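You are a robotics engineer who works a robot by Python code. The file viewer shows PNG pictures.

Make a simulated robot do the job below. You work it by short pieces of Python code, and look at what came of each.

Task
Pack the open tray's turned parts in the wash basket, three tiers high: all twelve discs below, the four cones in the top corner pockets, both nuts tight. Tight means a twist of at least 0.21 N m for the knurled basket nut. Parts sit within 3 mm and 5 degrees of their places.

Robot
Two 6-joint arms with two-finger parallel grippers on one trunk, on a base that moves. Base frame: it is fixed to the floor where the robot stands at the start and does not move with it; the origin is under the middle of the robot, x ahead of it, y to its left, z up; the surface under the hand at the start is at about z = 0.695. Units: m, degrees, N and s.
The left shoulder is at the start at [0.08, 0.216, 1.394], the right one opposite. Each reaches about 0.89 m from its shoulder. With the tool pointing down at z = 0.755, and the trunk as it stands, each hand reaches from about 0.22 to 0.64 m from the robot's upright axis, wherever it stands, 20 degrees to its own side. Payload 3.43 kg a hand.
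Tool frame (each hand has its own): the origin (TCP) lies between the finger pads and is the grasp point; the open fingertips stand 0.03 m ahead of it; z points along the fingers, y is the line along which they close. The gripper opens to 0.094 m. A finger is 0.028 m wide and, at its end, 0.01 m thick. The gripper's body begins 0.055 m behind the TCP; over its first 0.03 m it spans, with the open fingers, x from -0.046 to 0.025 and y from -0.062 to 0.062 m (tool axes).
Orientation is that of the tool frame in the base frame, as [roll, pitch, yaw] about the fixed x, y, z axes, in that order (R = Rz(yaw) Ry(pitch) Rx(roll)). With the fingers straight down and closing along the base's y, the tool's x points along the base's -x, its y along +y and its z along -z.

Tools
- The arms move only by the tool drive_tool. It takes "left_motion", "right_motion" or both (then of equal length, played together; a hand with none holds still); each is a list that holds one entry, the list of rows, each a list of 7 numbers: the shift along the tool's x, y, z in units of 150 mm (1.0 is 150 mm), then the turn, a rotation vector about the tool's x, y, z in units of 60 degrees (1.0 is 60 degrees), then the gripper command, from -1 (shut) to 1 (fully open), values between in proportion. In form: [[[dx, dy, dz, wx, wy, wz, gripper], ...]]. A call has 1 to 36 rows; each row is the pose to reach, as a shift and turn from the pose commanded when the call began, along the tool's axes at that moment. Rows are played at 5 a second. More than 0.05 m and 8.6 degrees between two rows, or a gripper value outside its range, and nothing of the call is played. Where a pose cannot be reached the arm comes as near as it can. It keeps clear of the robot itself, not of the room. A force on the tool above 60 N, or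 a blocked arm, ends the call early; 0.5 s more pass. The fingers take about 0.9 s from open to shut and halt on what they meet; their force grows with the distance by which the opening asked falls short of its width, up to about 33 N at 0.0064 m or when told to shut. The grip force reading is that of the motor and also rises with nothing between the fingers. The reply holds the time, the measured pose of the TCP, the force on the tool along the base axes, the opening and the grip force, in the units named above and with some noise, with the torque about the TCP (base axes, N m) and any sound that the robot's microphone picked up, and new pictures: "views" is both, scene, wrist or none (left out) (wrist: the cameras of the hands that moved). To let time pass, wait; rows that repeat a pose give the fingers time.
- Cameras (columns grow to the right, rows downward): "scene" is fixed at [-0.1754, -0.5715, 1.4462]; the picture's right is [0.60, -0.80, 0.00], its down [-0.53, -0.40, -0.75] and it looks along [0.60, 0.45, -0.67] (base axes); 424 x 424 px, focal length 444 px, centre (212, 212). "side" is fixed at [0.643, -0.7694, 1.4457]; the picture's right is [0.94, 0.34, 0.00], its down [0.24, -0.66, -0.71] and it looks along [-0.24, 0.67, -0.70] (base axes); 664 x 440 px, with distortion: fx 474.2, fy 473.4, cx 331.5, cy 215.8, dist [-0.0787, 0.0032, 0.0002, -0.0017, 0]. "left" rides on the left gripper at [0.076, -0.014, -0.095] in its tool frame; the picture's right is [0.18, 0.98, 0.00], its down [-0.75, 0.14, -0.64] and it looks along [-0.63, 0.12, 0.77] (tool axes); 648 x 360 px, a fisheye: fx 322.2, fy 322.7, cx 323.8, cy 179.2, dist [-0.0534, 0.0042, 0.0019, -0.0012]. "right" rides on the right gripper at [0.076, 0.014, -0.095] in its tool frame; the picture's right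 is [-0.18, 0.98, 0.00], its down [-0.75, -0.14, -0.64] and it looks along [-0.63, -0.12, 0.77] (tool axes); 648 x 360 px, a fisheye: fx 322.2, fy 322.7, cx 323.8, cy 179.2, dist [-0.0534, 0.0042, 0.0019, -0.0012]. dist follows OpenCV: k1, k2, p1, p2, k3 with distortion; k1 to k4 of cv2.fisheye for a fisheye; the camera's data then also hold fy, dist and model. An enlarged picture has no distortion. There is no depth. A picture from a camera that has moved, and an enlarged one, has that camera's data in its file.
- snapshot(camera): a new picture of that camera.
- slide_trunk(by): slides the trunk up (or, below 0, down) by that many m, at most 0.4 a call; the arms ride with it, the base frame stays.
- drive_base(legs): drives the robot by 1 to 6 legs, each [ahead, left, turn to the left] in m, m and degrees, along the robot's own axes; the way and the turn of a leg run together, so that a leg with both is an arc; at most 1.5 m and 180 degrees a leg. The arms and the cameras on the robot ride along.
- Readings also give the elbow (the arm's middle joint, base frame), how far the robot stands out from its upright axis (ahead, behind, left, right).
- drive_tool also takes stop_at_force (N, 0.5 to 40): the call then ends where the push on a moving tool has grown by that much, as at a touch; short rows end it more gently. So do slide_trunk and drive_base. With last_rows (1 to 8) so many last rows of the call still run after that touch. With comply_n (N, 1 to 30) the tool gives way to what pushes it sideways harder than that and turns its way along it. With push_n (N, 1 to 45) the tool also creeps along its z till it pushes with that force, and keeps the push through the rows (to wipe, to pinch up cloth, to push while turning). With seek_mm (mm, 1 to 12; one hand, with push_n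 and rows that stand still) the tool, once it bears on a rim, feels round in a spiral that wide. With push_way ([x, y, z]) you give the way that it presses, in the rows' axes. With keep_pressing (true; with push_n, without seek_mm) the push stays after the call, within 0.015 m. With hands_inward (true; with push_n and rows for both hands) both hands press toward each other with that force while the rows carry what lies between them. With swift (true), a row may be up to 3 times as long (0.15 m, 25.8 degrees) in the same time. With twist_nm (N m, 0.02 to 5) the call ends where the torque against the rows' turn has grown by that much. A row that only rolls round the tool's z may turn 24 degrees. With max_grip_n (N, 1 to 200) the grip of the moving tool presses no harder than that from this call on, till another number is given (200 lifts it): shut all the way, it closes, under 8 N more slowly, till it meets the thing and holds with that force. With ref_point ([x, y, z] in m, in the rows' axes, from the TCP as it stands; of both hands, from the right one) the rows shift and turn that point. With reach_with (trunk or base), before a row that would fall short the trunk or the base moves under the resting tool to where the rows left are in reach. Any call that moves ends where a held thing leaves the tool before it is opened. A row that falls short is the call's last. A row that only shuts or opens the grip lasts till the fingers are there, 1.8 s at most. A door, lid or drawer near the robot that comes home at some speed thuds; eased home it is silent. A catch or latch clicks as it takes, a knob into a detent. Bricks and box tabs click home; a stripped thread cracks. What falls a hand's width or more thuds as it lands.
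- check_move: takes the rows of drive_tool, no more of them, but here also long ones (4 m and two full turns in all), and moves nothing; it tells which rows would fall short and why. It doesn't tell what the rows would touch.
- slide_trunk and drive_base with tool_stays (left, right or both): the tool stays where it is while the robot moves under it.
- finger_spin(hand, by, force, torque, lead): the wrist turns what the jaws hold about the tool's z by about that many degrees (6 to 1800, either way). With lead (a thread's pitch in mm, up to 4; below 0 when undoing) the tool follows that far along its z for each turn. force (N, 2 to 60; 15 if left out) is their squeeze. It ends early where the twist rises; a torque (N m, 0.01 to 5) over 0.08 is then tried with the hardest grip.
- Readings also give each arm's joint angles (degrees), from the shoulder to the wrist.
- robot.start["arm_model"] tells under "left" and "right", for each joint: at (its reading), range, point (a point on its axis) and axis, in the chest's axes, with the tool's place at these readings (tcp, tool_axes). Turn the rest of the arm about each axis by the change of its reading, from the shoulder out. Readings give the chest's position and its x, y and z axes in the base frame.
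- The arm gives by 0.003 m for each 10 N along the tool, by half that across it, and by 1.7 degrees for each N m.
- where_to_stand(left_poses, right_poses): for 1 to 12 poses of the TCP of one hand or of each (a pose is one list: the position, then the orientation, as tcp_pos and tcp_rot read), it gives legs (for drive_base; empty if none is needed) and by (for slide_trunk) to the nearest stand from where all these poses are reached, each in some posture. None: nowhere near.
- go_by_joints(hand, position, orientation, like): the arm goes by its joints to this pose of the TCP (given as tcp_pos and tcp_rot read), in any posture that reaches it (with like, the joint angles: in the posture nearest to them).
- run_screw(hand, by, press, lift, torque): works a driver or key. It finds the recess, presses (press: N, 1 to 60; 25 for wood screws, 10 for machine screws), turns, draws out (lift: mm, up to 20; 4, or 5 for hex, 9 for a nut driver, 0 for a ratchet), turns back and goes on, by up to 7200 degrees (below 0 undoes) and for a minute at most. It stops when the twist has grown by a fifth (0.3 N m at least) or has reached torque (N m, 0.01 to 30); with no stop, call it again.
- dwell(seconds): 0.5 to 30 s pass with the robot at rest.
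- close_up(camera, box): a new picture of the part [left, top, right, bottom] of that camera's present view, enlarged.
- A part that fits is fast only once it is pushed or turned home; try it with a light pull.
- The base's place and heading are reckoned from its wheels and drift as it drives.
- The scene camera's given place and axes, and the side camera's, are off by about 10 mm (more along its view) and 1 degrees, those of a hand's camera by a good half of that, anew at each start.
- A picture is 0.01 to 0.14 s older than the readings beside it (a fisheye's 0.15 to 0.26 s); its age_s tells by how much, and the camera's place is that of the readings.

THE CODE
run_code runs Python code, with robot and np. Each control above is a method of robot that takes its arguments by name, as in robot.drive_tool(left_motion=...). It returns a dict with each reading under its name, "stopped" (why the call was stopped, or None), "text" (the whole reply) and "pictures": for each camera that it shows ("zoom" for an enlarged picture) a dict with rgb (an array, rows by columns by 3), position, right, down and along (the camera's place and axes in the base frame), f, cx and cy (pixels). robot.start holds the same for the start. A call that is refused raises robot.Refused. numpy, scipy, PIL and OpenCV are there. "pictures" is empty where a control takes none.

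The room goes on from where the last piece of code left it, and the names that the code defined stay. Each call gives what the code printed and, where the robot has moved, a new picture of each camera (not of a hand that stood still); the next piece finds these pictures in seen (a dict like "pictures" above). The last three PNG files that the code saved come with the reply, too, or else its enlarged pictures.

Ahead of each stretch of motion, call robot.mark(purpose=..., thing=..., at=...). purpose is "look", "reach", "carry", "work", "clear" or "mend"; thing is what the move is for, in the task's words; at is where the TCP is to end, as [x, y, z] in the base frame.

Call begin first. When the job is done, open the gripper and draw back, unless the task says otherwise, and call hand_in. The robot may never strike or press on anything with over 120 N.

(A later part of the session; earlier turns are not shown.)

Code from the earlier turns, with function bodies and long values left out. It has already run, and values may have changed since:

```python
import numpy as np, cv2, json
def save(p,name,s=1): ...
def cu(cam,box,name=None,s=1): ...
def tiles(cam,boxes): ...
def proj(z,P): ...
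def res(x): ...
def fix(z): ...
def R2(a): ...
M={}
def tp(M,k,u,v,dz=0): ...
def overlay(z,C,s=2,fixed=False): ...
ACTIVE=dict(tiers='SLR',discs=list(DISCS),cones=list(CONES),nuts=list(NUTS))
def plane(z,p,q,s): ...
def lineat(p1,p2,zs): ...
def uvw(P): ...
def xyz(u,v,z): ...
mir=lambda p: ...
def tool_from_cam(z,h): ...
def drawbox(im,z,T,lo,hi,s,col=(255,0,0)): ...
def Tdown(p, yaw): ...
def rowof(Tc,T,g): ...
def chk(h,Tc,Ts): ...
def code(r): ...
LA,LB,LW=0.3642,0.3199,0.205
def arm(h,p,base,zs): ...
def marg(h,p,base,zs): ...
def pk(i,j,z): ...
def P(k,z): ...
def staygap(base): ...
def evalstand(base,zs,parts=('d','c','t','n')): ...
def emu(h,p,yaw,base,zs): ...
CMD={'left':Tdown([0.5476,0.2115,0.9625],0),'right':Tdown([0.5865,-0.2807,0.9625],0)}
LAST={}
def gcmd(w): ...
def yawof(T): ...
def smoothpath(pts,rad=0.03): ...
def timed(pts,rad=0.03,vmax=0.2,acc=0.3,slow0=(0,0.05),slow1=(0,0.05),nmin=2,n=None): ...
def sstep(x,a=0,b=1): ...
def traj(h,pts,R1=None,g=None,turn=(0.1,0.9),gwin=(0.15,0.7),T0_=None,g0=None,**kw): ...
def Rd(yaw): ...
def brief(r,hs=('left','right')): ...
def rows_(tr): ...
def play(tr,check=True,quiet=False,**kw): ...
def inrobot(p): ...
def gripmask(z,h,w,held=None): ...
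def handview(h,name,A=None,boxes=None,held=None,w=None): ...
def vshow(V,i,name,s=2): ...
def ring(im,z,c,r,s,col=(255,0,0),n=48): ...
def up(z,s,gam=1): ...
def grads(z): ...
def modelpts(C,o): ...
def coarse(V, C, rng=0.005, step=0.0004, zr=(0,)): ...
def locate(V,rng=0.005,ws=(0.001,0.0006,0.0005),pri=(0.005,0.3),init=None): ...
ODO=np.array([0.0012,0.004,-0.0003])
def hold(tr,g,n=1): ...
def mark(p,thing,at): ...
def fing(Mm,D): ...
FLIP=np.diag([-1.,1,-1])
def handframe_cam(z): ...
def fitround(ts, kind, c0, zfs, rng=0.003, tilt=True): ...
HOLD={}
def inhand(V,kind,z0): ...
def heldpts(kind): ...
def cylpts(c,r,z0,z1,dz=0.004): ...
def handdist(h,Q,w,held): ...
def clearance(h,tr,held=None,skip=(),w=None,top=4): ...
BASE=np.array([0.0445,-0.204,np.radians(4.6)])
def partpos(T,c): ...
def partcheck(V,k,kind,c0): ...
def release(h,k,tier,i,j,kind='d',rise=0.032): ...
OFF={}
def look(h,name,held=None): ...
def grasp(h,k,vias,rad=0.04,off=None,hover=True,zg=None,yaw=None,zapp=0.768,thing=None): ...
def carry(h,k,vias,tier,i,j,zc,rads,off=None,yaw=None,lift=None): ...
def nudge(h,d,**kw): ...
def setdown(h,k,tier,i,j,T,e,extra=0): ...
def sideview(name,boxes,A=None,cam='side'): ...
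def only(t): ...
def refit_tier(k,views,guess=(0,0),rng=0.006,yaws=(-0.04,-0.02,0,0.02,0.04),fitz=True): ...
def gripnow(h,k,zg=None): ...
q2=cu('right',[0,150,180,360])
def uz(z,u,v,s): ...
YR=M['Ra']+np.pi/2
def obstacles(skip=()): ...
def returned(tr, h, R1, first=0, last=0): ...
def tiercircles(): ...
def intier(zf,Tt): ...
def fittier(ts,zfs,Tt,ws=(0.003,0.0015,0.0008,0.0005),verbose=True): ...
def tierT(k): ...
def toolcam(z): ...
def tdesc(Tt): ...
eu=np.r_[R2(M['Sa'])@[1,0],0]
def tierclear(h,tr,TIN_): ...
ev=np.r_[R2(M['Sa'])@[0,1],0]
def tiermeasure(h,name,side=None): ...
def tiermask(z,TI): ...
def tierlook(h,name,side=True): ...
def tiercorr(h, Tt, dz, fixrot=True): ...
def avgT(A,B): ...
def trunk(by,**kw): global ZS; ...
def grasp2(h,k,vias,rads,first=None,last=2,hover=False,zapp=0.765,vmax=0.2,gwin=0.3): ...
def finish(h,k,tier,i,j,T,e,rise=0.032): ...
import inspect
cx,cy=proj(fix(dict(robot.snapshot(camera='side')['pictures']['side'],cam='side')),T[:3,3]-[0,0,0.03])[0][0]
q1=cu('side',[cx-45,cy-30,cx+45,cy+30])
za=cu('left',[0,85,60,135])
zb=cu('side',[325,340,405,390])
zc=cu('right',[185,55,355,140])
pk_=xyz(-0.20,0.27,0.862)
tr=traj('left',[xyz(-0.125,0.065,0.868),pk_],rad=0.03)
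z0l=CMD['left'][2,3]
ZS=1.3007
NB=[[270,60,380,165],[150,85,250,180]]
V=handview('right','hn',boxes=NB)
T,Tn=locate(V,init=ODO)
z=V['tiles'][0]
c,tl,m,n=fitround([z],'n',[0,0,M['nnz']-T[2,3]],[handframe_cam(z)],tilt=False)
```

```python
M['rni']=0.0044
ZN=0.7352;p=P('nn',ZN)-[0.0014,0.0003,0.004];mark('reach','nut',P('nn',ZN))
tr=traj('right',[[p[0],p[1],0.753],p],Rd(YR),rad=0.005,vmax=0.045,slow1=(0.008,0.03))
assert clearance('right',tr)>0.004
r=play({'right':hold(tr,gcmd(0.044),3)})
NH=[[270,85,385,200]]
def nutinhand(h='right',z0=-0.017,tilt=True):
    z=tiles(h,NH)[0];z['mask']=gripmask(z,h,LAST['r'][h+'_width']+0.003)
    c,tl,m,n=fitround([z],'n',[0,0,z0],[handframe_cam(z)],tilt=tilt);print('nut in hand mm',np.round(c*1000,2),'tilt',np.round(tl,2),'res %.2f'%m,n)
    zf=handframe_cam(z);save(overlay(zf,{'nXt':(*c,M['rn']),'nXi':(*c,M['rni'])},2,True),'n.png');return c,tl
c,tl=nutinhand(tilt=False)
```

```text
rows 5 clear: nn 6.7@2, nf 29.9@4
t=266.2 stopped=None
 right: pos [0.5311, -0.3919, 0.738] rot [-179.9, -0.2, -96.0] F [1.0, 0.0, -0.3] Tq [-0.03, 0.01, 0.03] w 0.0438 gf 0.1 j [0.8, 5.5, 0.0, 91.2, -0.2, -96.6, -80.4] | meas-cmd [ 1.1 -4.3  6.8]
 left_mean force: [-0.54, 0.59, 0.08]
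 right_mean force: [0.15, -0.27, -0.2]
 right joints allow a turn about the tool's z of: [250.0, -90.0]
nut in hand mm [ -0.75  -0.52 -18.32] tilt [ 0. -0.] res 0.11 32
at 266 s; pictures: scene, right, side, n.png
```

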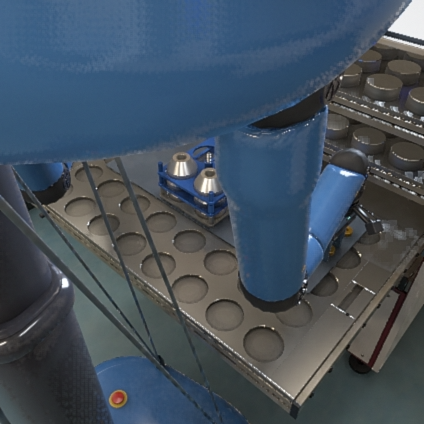

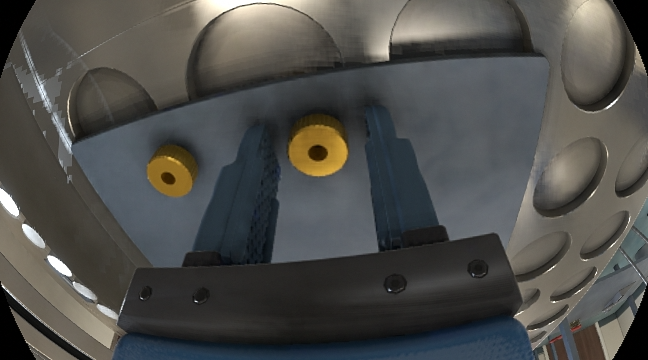

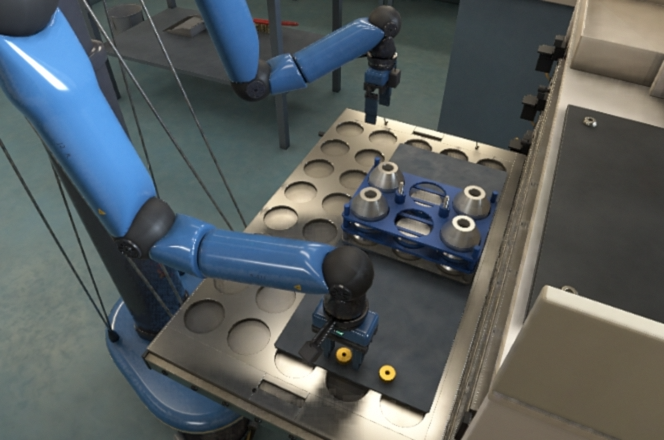

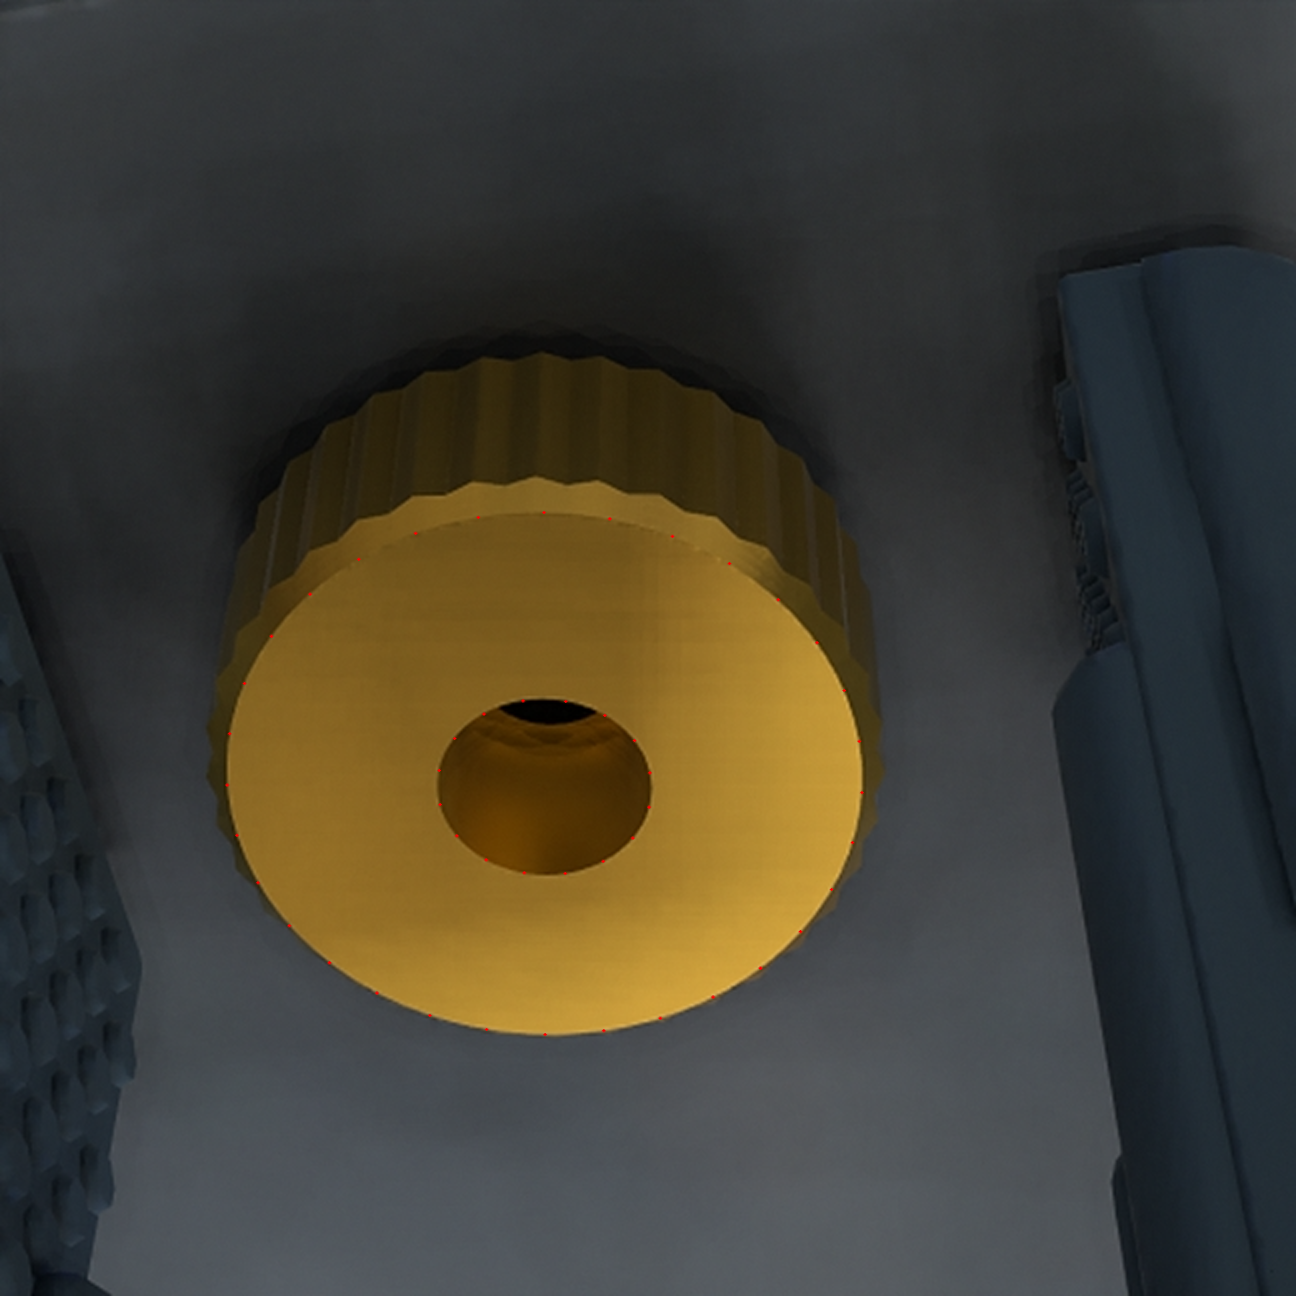

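```python
T_=CMD['right'].copy();T_[:3,3]+=Rd(YR)@FLIP@np.array([0.8*c[0],0.5*c[1],0])+[0,0,-0.0018]
r=play({'right':[(T_,gcmd(0.044)),(T_,gcmd(0.044)),(T_,-1),(T_,-1),(T_,-1)]})
ACTIVE['nuts']=['nf']
c,tl=nutinhand();HOLD['right']=c
```

```text
t=268.2 stopped=None
 right: pos [0.5308, -0.392, 0.7333] rot [-180.0, -0.2, -96.0] F [-0.5, -1.1, -0.1] Tq [0.0, -0.03, 0.0] w 0.027 gf 33.0 j [0.9, 5.7, 0.0, 90.5, -0.2, -96.1, -80.5] | meas-cmd [ 0.6 -3.8  3.9]
 left_mean force: [-0.08, -0.03, 0.09]
 right_mean force: [0.13, 0.12, 0.07]
 right joints allow a turn about the tool's z of: [250.0, -90.0]
nut in hand mm [  0.28   0.12 -15.4 ] tilt [ 0.06 -0.04] res 0.09 23
at 268 s; pictures: scene, right, side, n.png
```

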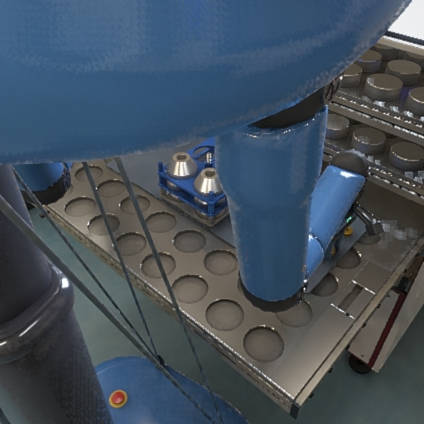

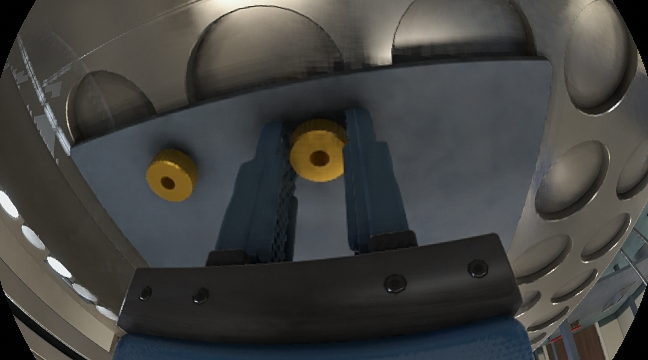

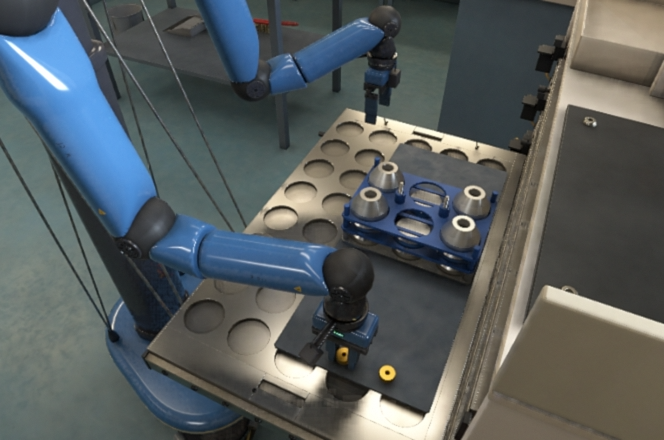

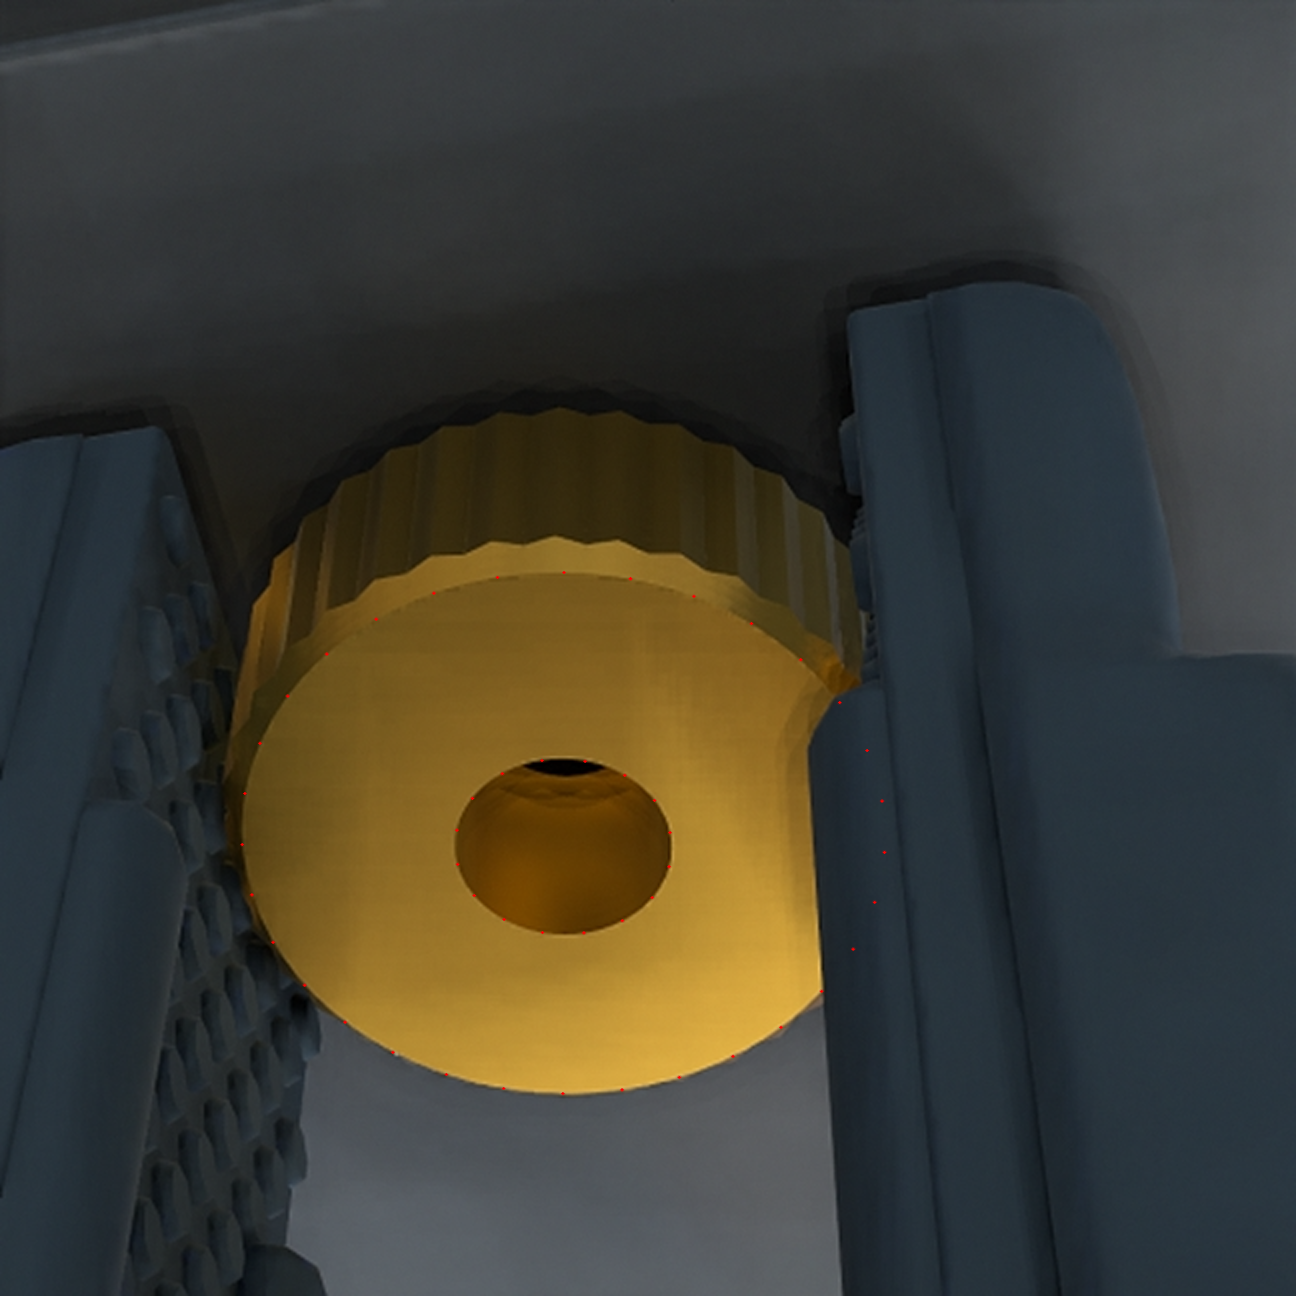

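```python
RODN=np.array(tp(M,'S',-M['px']/2,0));RODF=np.array(tp(M,'S',M['px']/2,0));RT=M['Sz']+M['rodz'];print(RODN,RODF,RT)
def tonut(rod,yaw,vias,rads,off,first=None):
    c=HOLD['right'];q=rod-Rd(yaw)@FLIP@c-off;zh=RT+0.004+0.019-c[2]-off[2];p0=CMD['right'][:3,3]
    mark('carry','nut',[rod[0],rod[1],RT+0.030])
    tr=traj('right',[[p0[0],p0[1],0.785]]+vias+[[q[0],q[1],0.893],[q[0],q[1],zh]],None if first else Rd(yaw),rad=rads,slow0=(0.006,0.05),slow1=(0.008,0.03),vmax=0.17)
    if first: tr=returned(tr,'right',Rd(yaw),first,3)
    assert clearance('right',tr,(0.014,-c[2],-c[2]+0.019),w=0.028)>0.002
    return play({'right':hold(tr,-1,4)})
r=tonut(RODN,YR,[xyz(-0.04,-0.17,0.888)],[0.04,0.06,0.018],np.array([0.0008,-0.0005,0.002]))
def nutlook(name,rod,z0=None):
    V,T=look('right',name,'n');c,tl=nutinhand(z0=HOLD['right'][2] if z0 is None else z0)
    pn=partpos(T,c);d=pn-[rod[0],rod[1],RT];print('nut top - rod top: uv mm',np.round(R2(-M['Sa'])@d[:2]*1000,2),'z',round(d[2]*1000,2));return V,T,c,d
V,T,c,d=nutlook('pn',RODN)
vshow(V,1,'a.png')
cx,cy=proj(fix(dict(robot.snapshot(camera='side')['pictures']['side'],cam='side')),RODN*[1,1,0]+[0,0,RT])[0][0]
q1=cu('side',[cx-36,cy-28,cx+36,cy+20]);q1['cam']='side';save(q1,'b.png',2)
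q2=cu('left',[0,200,90,290]);q2['cam']='left';save(q2,'c.png',1)
```

```text
[ 0.5384 -0.0466  0.7125] [ 0.6329 -0.0562  0.7125] 0.8333054944695357
rows 18 clear: rod-1 1.8@17, c01 24.9@17, Lhub-1 26.2@17, c02 26.5@17
Traceback (most recent call last):
  File "code96", line 9, in <module>
    r=tonut(RODN,YR,[xyz(-0.04,-0.17,0.888)],[0.04,0.06,0.018],np.array([0.0008,-0.0005,0.002]))
  File "code96", line 7, in tonut
    assert clearance('right',tr,(0.014,-c[2],-c[2]+0.019),w=0.028)>0.002
           ^^^^^^^^^^^^^^^^^^^^^^^^^^^^^^^^^^^^^^^^^^^^^^^^^^^^^^^^^^^^^
AssertionError
at 268 s; pictures: none, as the robot has not moved
```

```python
def tonut(rod,yaw,vias,rads,off,first=None,gap=0.0055,vmax=0.17):
    c=HOLD['right'];q=rod-Rd(yaw)@FLIP@c-off;zh=RT+gap+0.019-c[2]-off[2];p0=CMD['right'][:3,3]
    tr=traj('right',[[p0[0],p0[1],0.785]]+vias+[[q[0],q[1],0.894],[q[0],q[1],zh]],None if first else Rd(yaw),rad=rads,slow0=(0.006,0.05),slow1=(0.008,0.03),vmax=vmax)
    if first: tr=returned(tr,'right',Rd(yaw),first,3)
    assert clearance('right',tr,(0.014,-c[2],-c[2]+0.019),w=0.028)>0.002
    mark('carry','nut',[rod[0],rod[1],RT+0.030])
    return play({'right':hold(tr,-1,4)})
r=tonut(RODN,YR,[xyz(-0.04,-0.17,0.888)],[0.04,0.06,0.018],np.array([0.0008,-0.0005,0.002]))
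def nutlook(name,rod,z0=None):
    V,T=look('right',name,'n');c,tl=nutinhand(z0=HOLD['right'][2] if z0 is None else z0)
    pn=partpos(T,c);d=pn-[rod[0],rod[1],RT];print('nut top - rod top: uv mm',np.round(R2(-M['Sa'])@d[:2]*1000,2),'z',round(d[2]*1000,2));return V,T,c,d
V,T,c,d=nutlook('pn',RODN)
vshow(V,1,'a.png')
cx,cy=proj(fix(dict(robot.snapshot(camera='side')['pictures']['side'],cam='side')),RODN*[1,1,0]+[0,0,RT])[0][0]
q1=cu('side',[cx-36,cy-28,cx+36,cy+20]);q1['cam']='side';save(q1,'b.png',2)
q2=cu('left',[0,200,90,290]);q2['cam']='left';save(q2,'c.png',1)
```

```text
rows 18 clear: rod-1 3.3@17, c01 25.9@17, c02 27.4@17, Lhub-1 27.7@17
Traceback (most recent call last):
  File "code97", line 8, in <module>
    r=tonut(RODN,YR,[xyz(-0.04,-0.17,0.888)],[0.04,0.06,0.018],np.array([0.0008,-0.0005,0.002]))
  File "code97", line 7, in tonut
    return play({'right':hold(tr,-1,4)})
  File "code19", line 52, in play
    if 'every row' not in c['text']: raise RuntimeError(c['text'])
                                     ^^^^^^^^^^^^^^^^^^^^^^^^^^^^^
RuntimeError: right hand would fall short: row 8, 9, 10, 11, 12, 13, 14 (row 8: joint 5 at its end (1 is at the shoulder); short by 0.023 m and 0.0 degrees; another posture of the arm reaches the last pose; with reach_with the robot looks for a place from which the rows are in reach)
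at 268 s; pictures: scene, side
```

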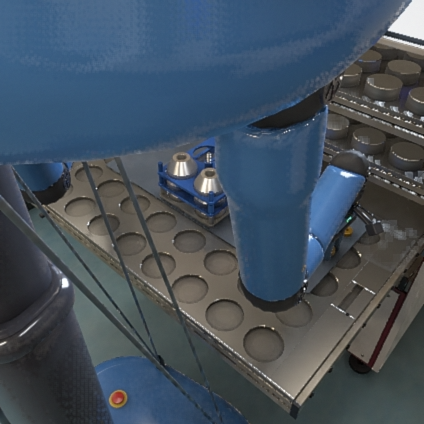

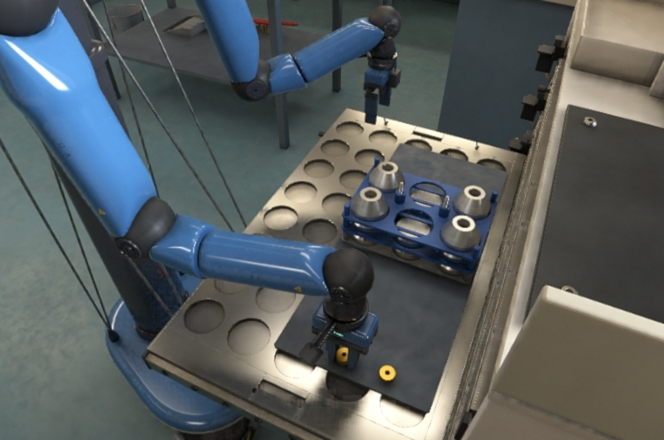

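```python
def tonut(rod,yaw,vias,rads,off,first=None,gap=0.0055,vmax=0.17,over=0.006):
    c=HOLD['right'];q=rod-Rd(yaw)@FLIP@c-off;zh=RT+gap+0.019-c[2]-off[2];p0=CMD['right'][:3,3]
    tr=traj('right',[[p0[0],p0[1],0.775]]+vias+[[q[0],q[1],zh+over],[q[0],q[1],zh]],None if first else Rd(yaw),rad=rads,slow0=(0.006,0.05),slow1=(0.012,0.03),vmax=vmax)
    if first: tr=returned(tr,'right',Rd(yaw),first,3)
    assert clearance('right',tr,(0.014,-c[2],-c[2]+0.019),w=0.028)>0.002
    tr=hold(tr,-1,4);ck=robot.check_move(**rows_({'right':tr}))['text'];assert 'every row' in ck,ck
    mark('carry','nut',[rod[0],rod[1],RT+0.030])
    return play({'right':tr})
r=tonut(RODN,YR,[xyz(0.0,-0.16,0.838),xyz(-0.012,-0.04,0.874)],[0.035,0.06,0.03,0.006],np.array([0.0008,-0.0005,0.002]))
def nutlook(name,rod,z0=None):
    V,T=look('right',name,'n');c,tl=nutinhand(z0=HOLD['right'][2] if z0 is None else z0)
    pn=partpos(T,c);d=pn-[rod[0],rod[1],RT];print('nut top - rod top: uv mm',np.round(R2(-M['Sa'])@d[:2]*1000,2),'z',round(d[2]*1000,2));return V,T,c,d
V,T,c,d=nutlook('pn',RODN)
vshow(V,1,'a.png')
cx,cy=proj(fix(dict(robot.snapshot(camera='side')['pictures']['side'],cam='side')),RODN*[1,1,0]+[0,0,RT])[0][0]
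q1=cu('side',[cx-36,cy-28,cx+36,cy+20]);q1['cam']='side';save(q1,'b.png',2)
q2=cu('left',[0,200,90,290]);q2['cam']='left';save(q2,'c.png',1)
```

```text
rows 17 clear: rod-1 3.3@16, c01 25.9@16, c02 27.4@16, Lhub-1 27.7@16
t=272.5 stopped=None
 right: pos [0.5376, -0.0493, 0.8749] rot [-180.0, -0.2, -96.0] F [0.7, -1.1, -0.9] Tq [-0.01, 0.02, -0.02] w 0.027 gf 33.2 j [-38.3, 33.1, 0.0, 75.1, -0.2, -108.3, -41.3] | meas-cmd [-0.1 -2.9  3.7]
 left_mean force: [-0.05, 0.11, 0.02]
 right_mean force: [-0.09, -0.14, -0.72]
 right joints allow a turn about the tool's z of: [210.0, -130.0]
pn peak 2.45 res 0.32 479 true [ 0.5388 -0.0432  0.8733] d mm [ 0.05  6.01 -0.28] rot deg [-0.09 -0.01 -0.13]
   true-cmd [1.1 3.2 2.1] zaxis [ 0.0012 -0.0023 -1.    ]
nut in hand mm [  0.31   0.12 -15.41] tilt [ 0.2  -0.01] res 0.12 23
nut top - rod top: uv mm [-0.05  3.69] z 24.57
at 273 s; pictures: scene, right, side, a.png, b.png, c.png
```

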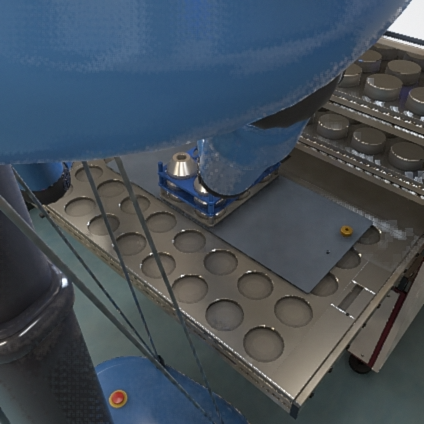

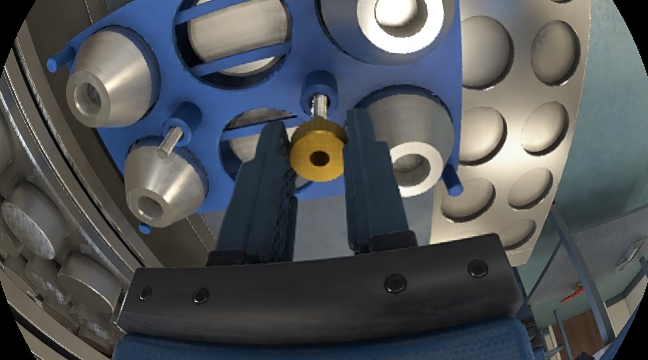

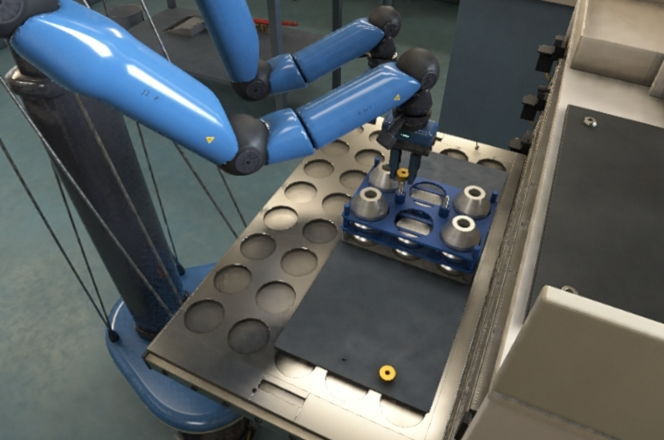

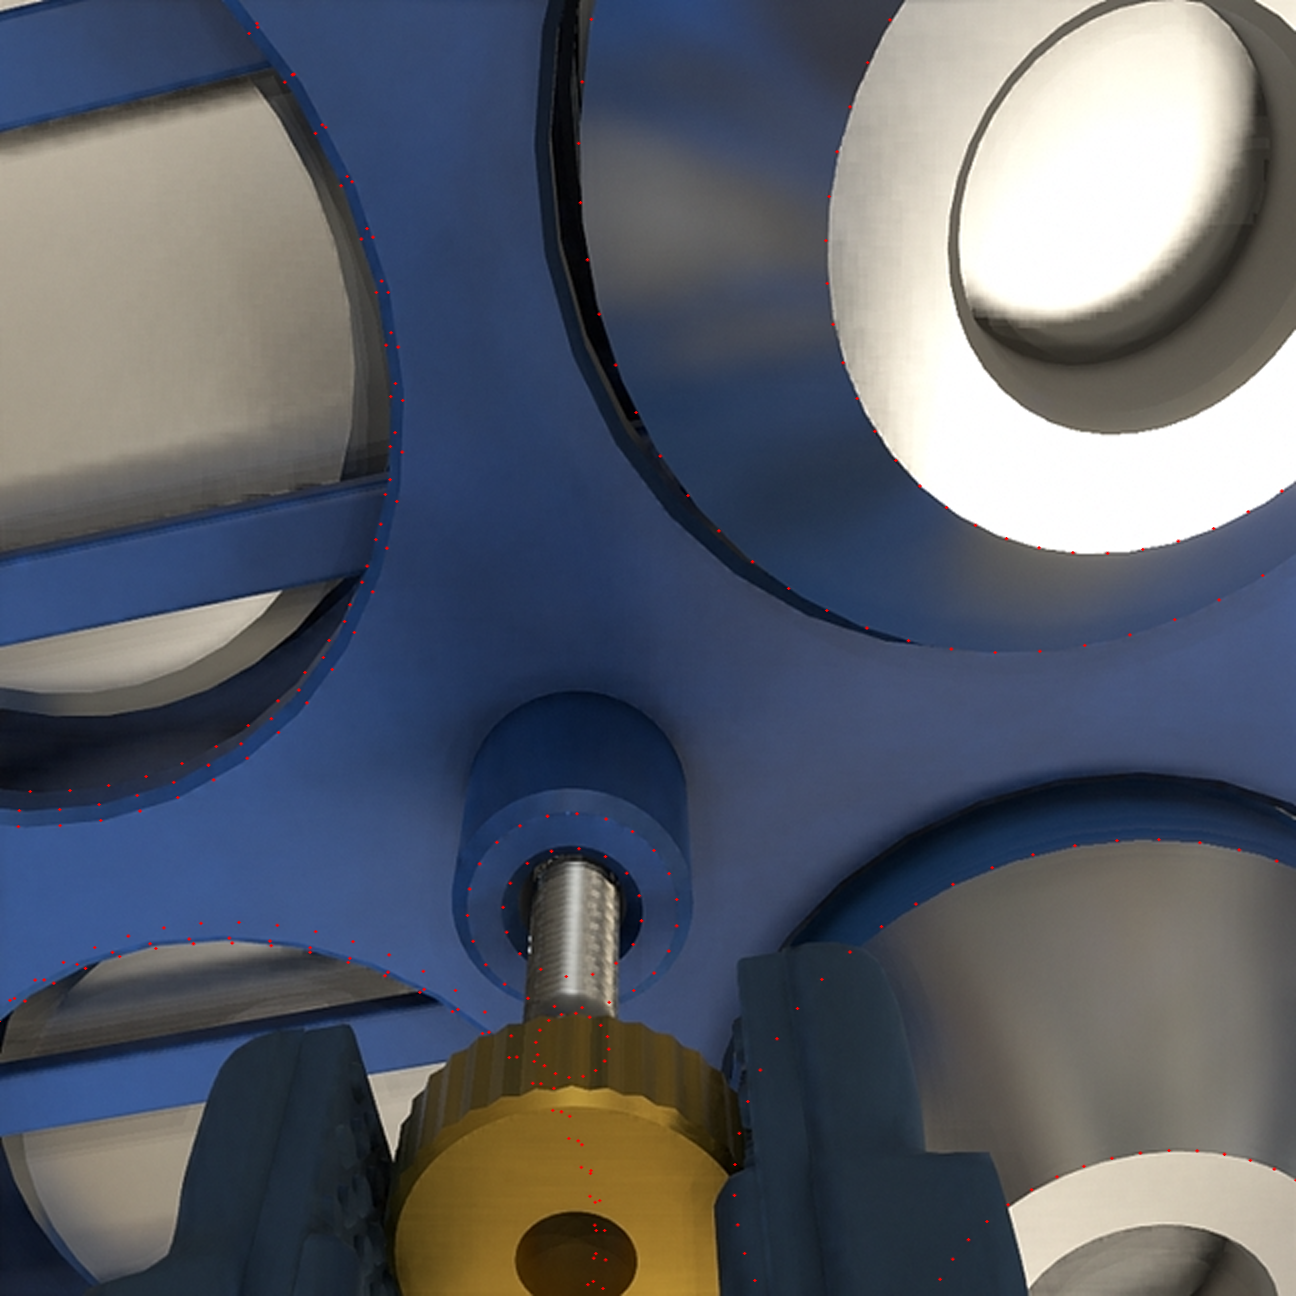

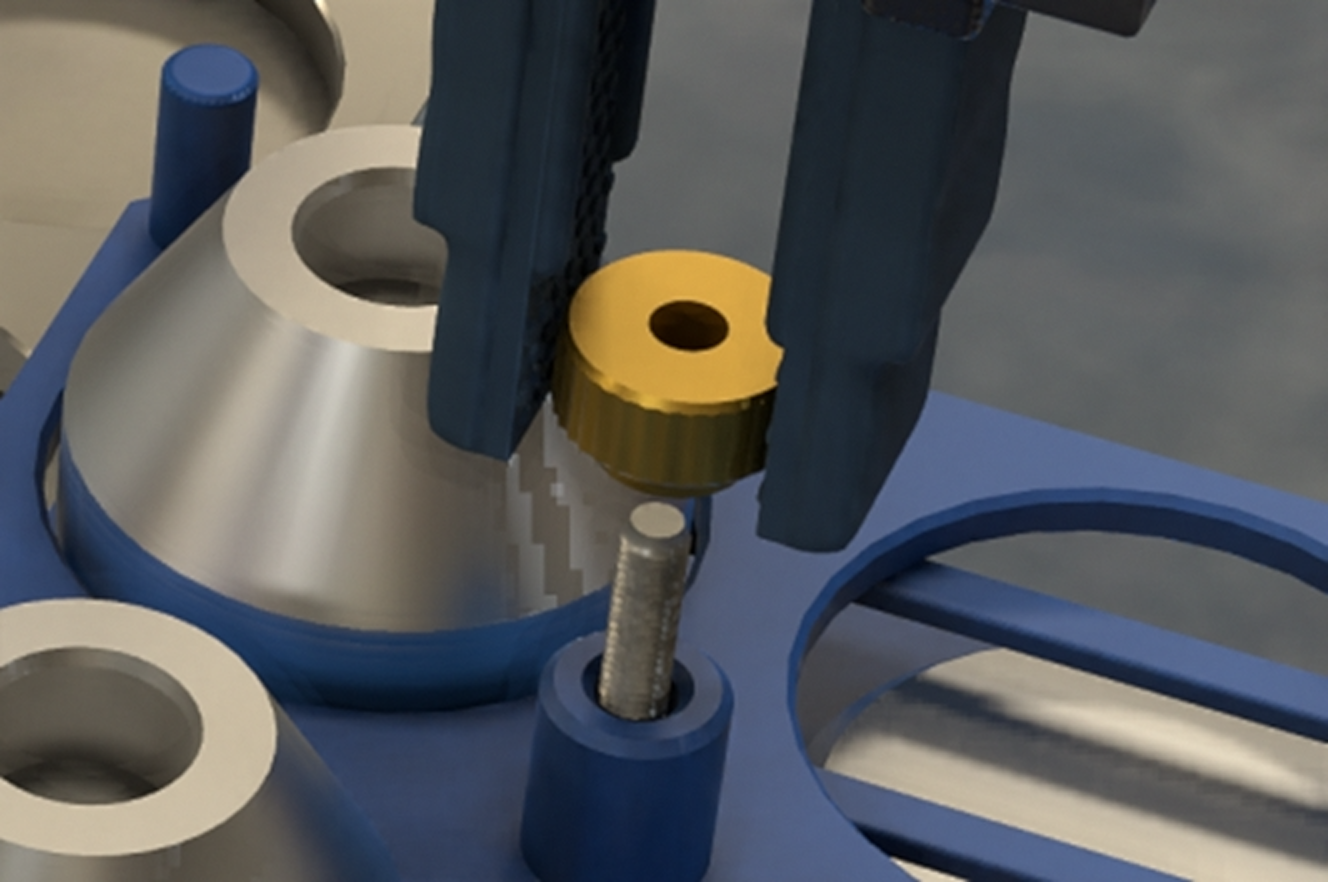

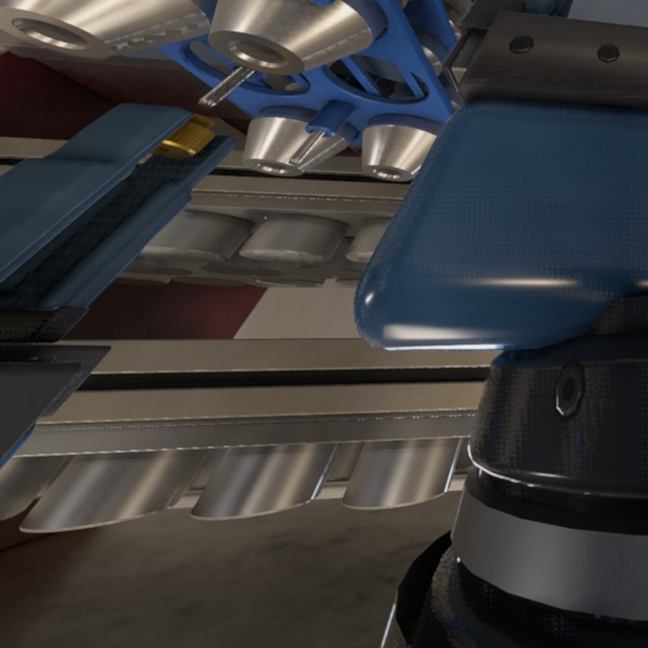

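```python
p1=CMD['right'][:3,3]-0.0016*ev+[0,0,-0.002]
tr=traj('right',[p1],vmax=0.008,nmin=3)
r=play({'right':hold(tr,-1,3)})
V,T,c,d=nutlook('qn',RODN)
q1=cu('side',[cx-36,cy-28,cx+36,cy+20]);q1['cam']='side';save(q1,'b.png',2)
q3=cu('side',[325,345,365,372]);save(q3,'c.png',1)
```

```text
t=273.8 stopped=None
 right: pos [0.5387, -0.0509, 0.8732] rot [-180.0, -0.2, -96.0] F [0.2, -0.1, 0.4] Tq [-0.01, 0.01, 0.04] w 0.027 gf 32.8 j [-38.1, 32.9, 0.0, 75.3, -0.2, -108.2, -41.6] | meas-cmd [ 1.1 -2.9  4. ]
 left_mean force: [0.05, 0.18, 0.28]
 right_mean force: [0.24, 0.03, -0.79]
 right joints allow a turn about the tool's z of: [210.0, -130.0]
qn peak 2.37 res 0.33 474 true [ 0.5394 -0.0456  0.8718] d mm [0.15 5.08 0.24] rot deg [-0.    0.09 -0.16]
   true-cmd [1.9 2.3 2.6] zaxis [ 0.001  -0.0023 -1.    ]
nut in hand mm [  0.33   0.11 -15.45] tilt [ 0.21 -0.04] res 0.12 23
nut top - rod top: uv mm [0.8  1.32] z 23.07
at 274 s; pictures: scene, side, n.png, b.png, c.png
```

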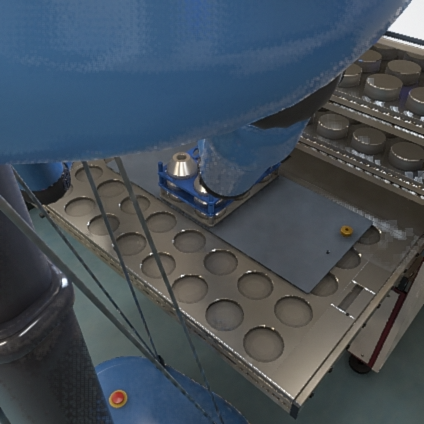

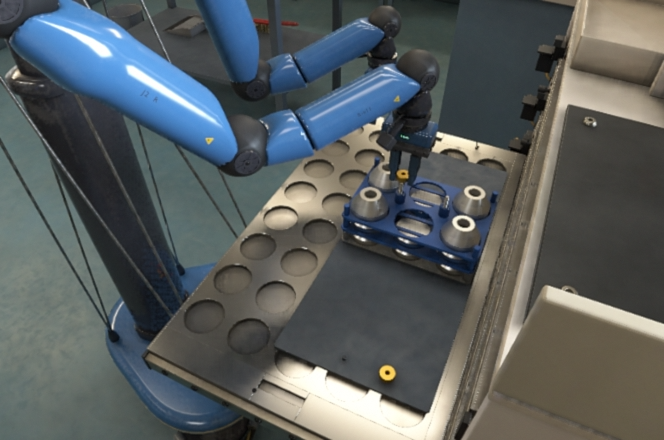

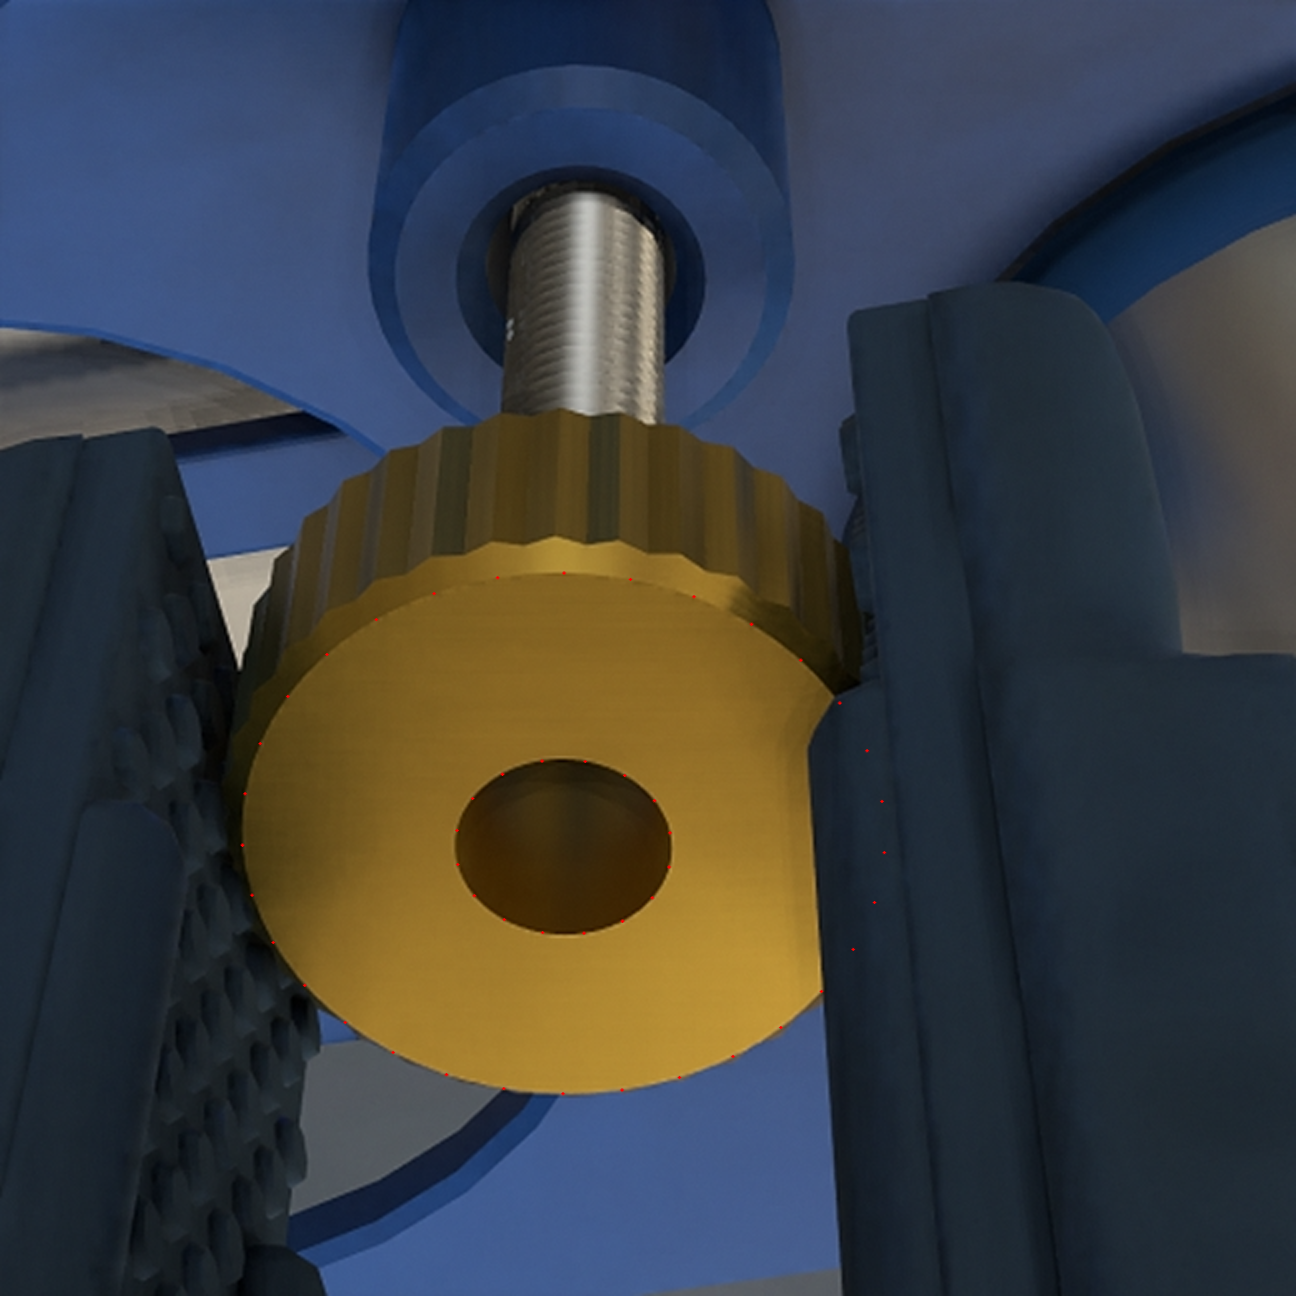

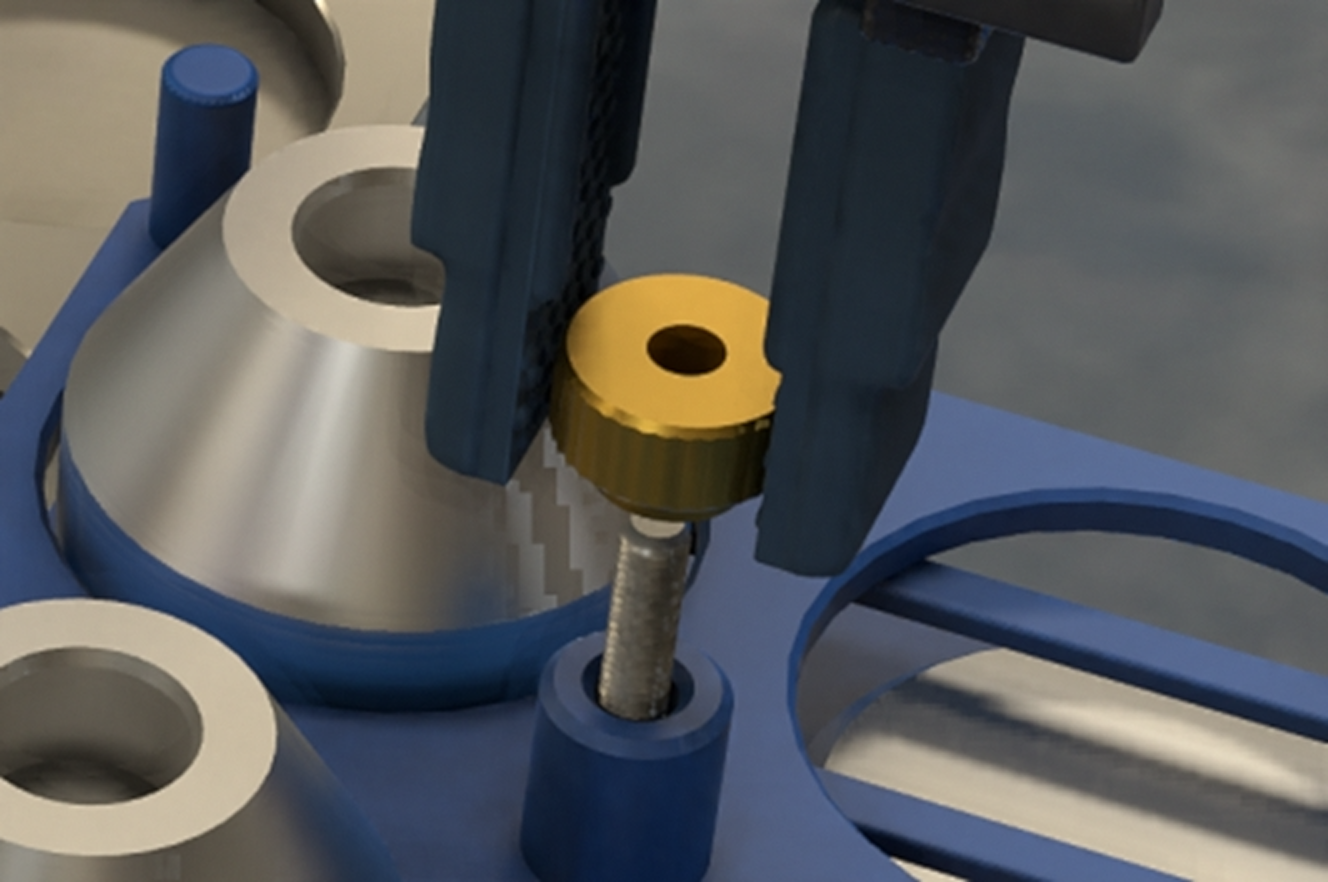

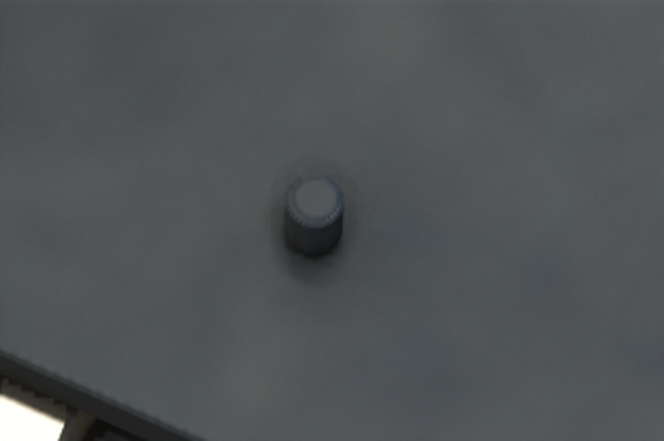

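```python
p1=CMD['right'][:3,3]-0.0009*ev-0.0007*eu
tr=traj('right',[p1+[0,0,-0.002],p1+[0,0,-0.016]],rad=0.001,vmax=0.008)
r=play({'right':hold(tr,-1,2)},stop_at_force=3)
print(r['text'][-600:])
V,T,c,d=nutlook('sn',RODN)
q1=cu('side',[cx-36,cy-28,cx+36,cy+20]);q1['cam']='side';save(q1,'b.png',2)
```

```text
t=276.6 stopped=None
 right: pos [0.537, -0.052, 0.8563] rot [-180.0, -0.2, -96.0] F [-0.5, -0.4, -0.5] Tq [0.0, -0.02, 0.0] w 0.027 gf 32.9 j [-38.1, 32.2, 0.0, 73.4, -0.2, -105.7, -41.5] | meas-cmd [ 0.2 -3.2  3.1]
 left_mean force: [0.37, -0.16, 0.33]
 right_mean force: [0.02, -0.22, -0.53]
 right joints allow a turn about the tool's z of: [210.0, -130.0]
-180.0, -0.2, -96.0]
right_force: [-0.5, -0.4, -0.5]
right_mean force: [0.02, -0.22, -0.53]
right_ft_torque: [0.0, -0.02, 0.0]
right_width: 0.027
right_grip_force: 32.9
right_joint angles: [-38.1, 32.2, 0.0, 73.4, -0.2, -105.7, -41.5]
right_elbow: [0.3047, -0.2631, 1.0096]
right joints allow a turn about the tool's z of: [210.0, -130.0]
trunk travel left (down, up): [-0.63, 0.21]
robot x, y, heading: [0.0432, -0.2082, 4.7]
stands out: [0.559, 0.367, 0.471, 0.347]
chest position: [0.0446, -0.2078, 1.2996]
chest axes: [[0.9969, 0.0789, -0.0002], [-0.0789, 0.9969, -0.0002], [0.0002, 0.0002, 1.0]]
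sn peak 2.58 res 0.36 399 true [ 0.5389 -0.0465  0.8555] d mm [ 1.7   4.59 -0.45] rot deg [-0.03  0.03 -0.02]
   true-cmd [2.1 2.3 2.3] zaxis [ 0.0002 -0.0018 -1.    ]
nut in hand mm [  0.17   0.14 -15.21] tilt [-0.03  0.14] res 0.13 23
nut top - rod top: uv mm [0.28 0.28] z 6.96
at 277 s; pictures: scene, right, side, n.png, b.png
```

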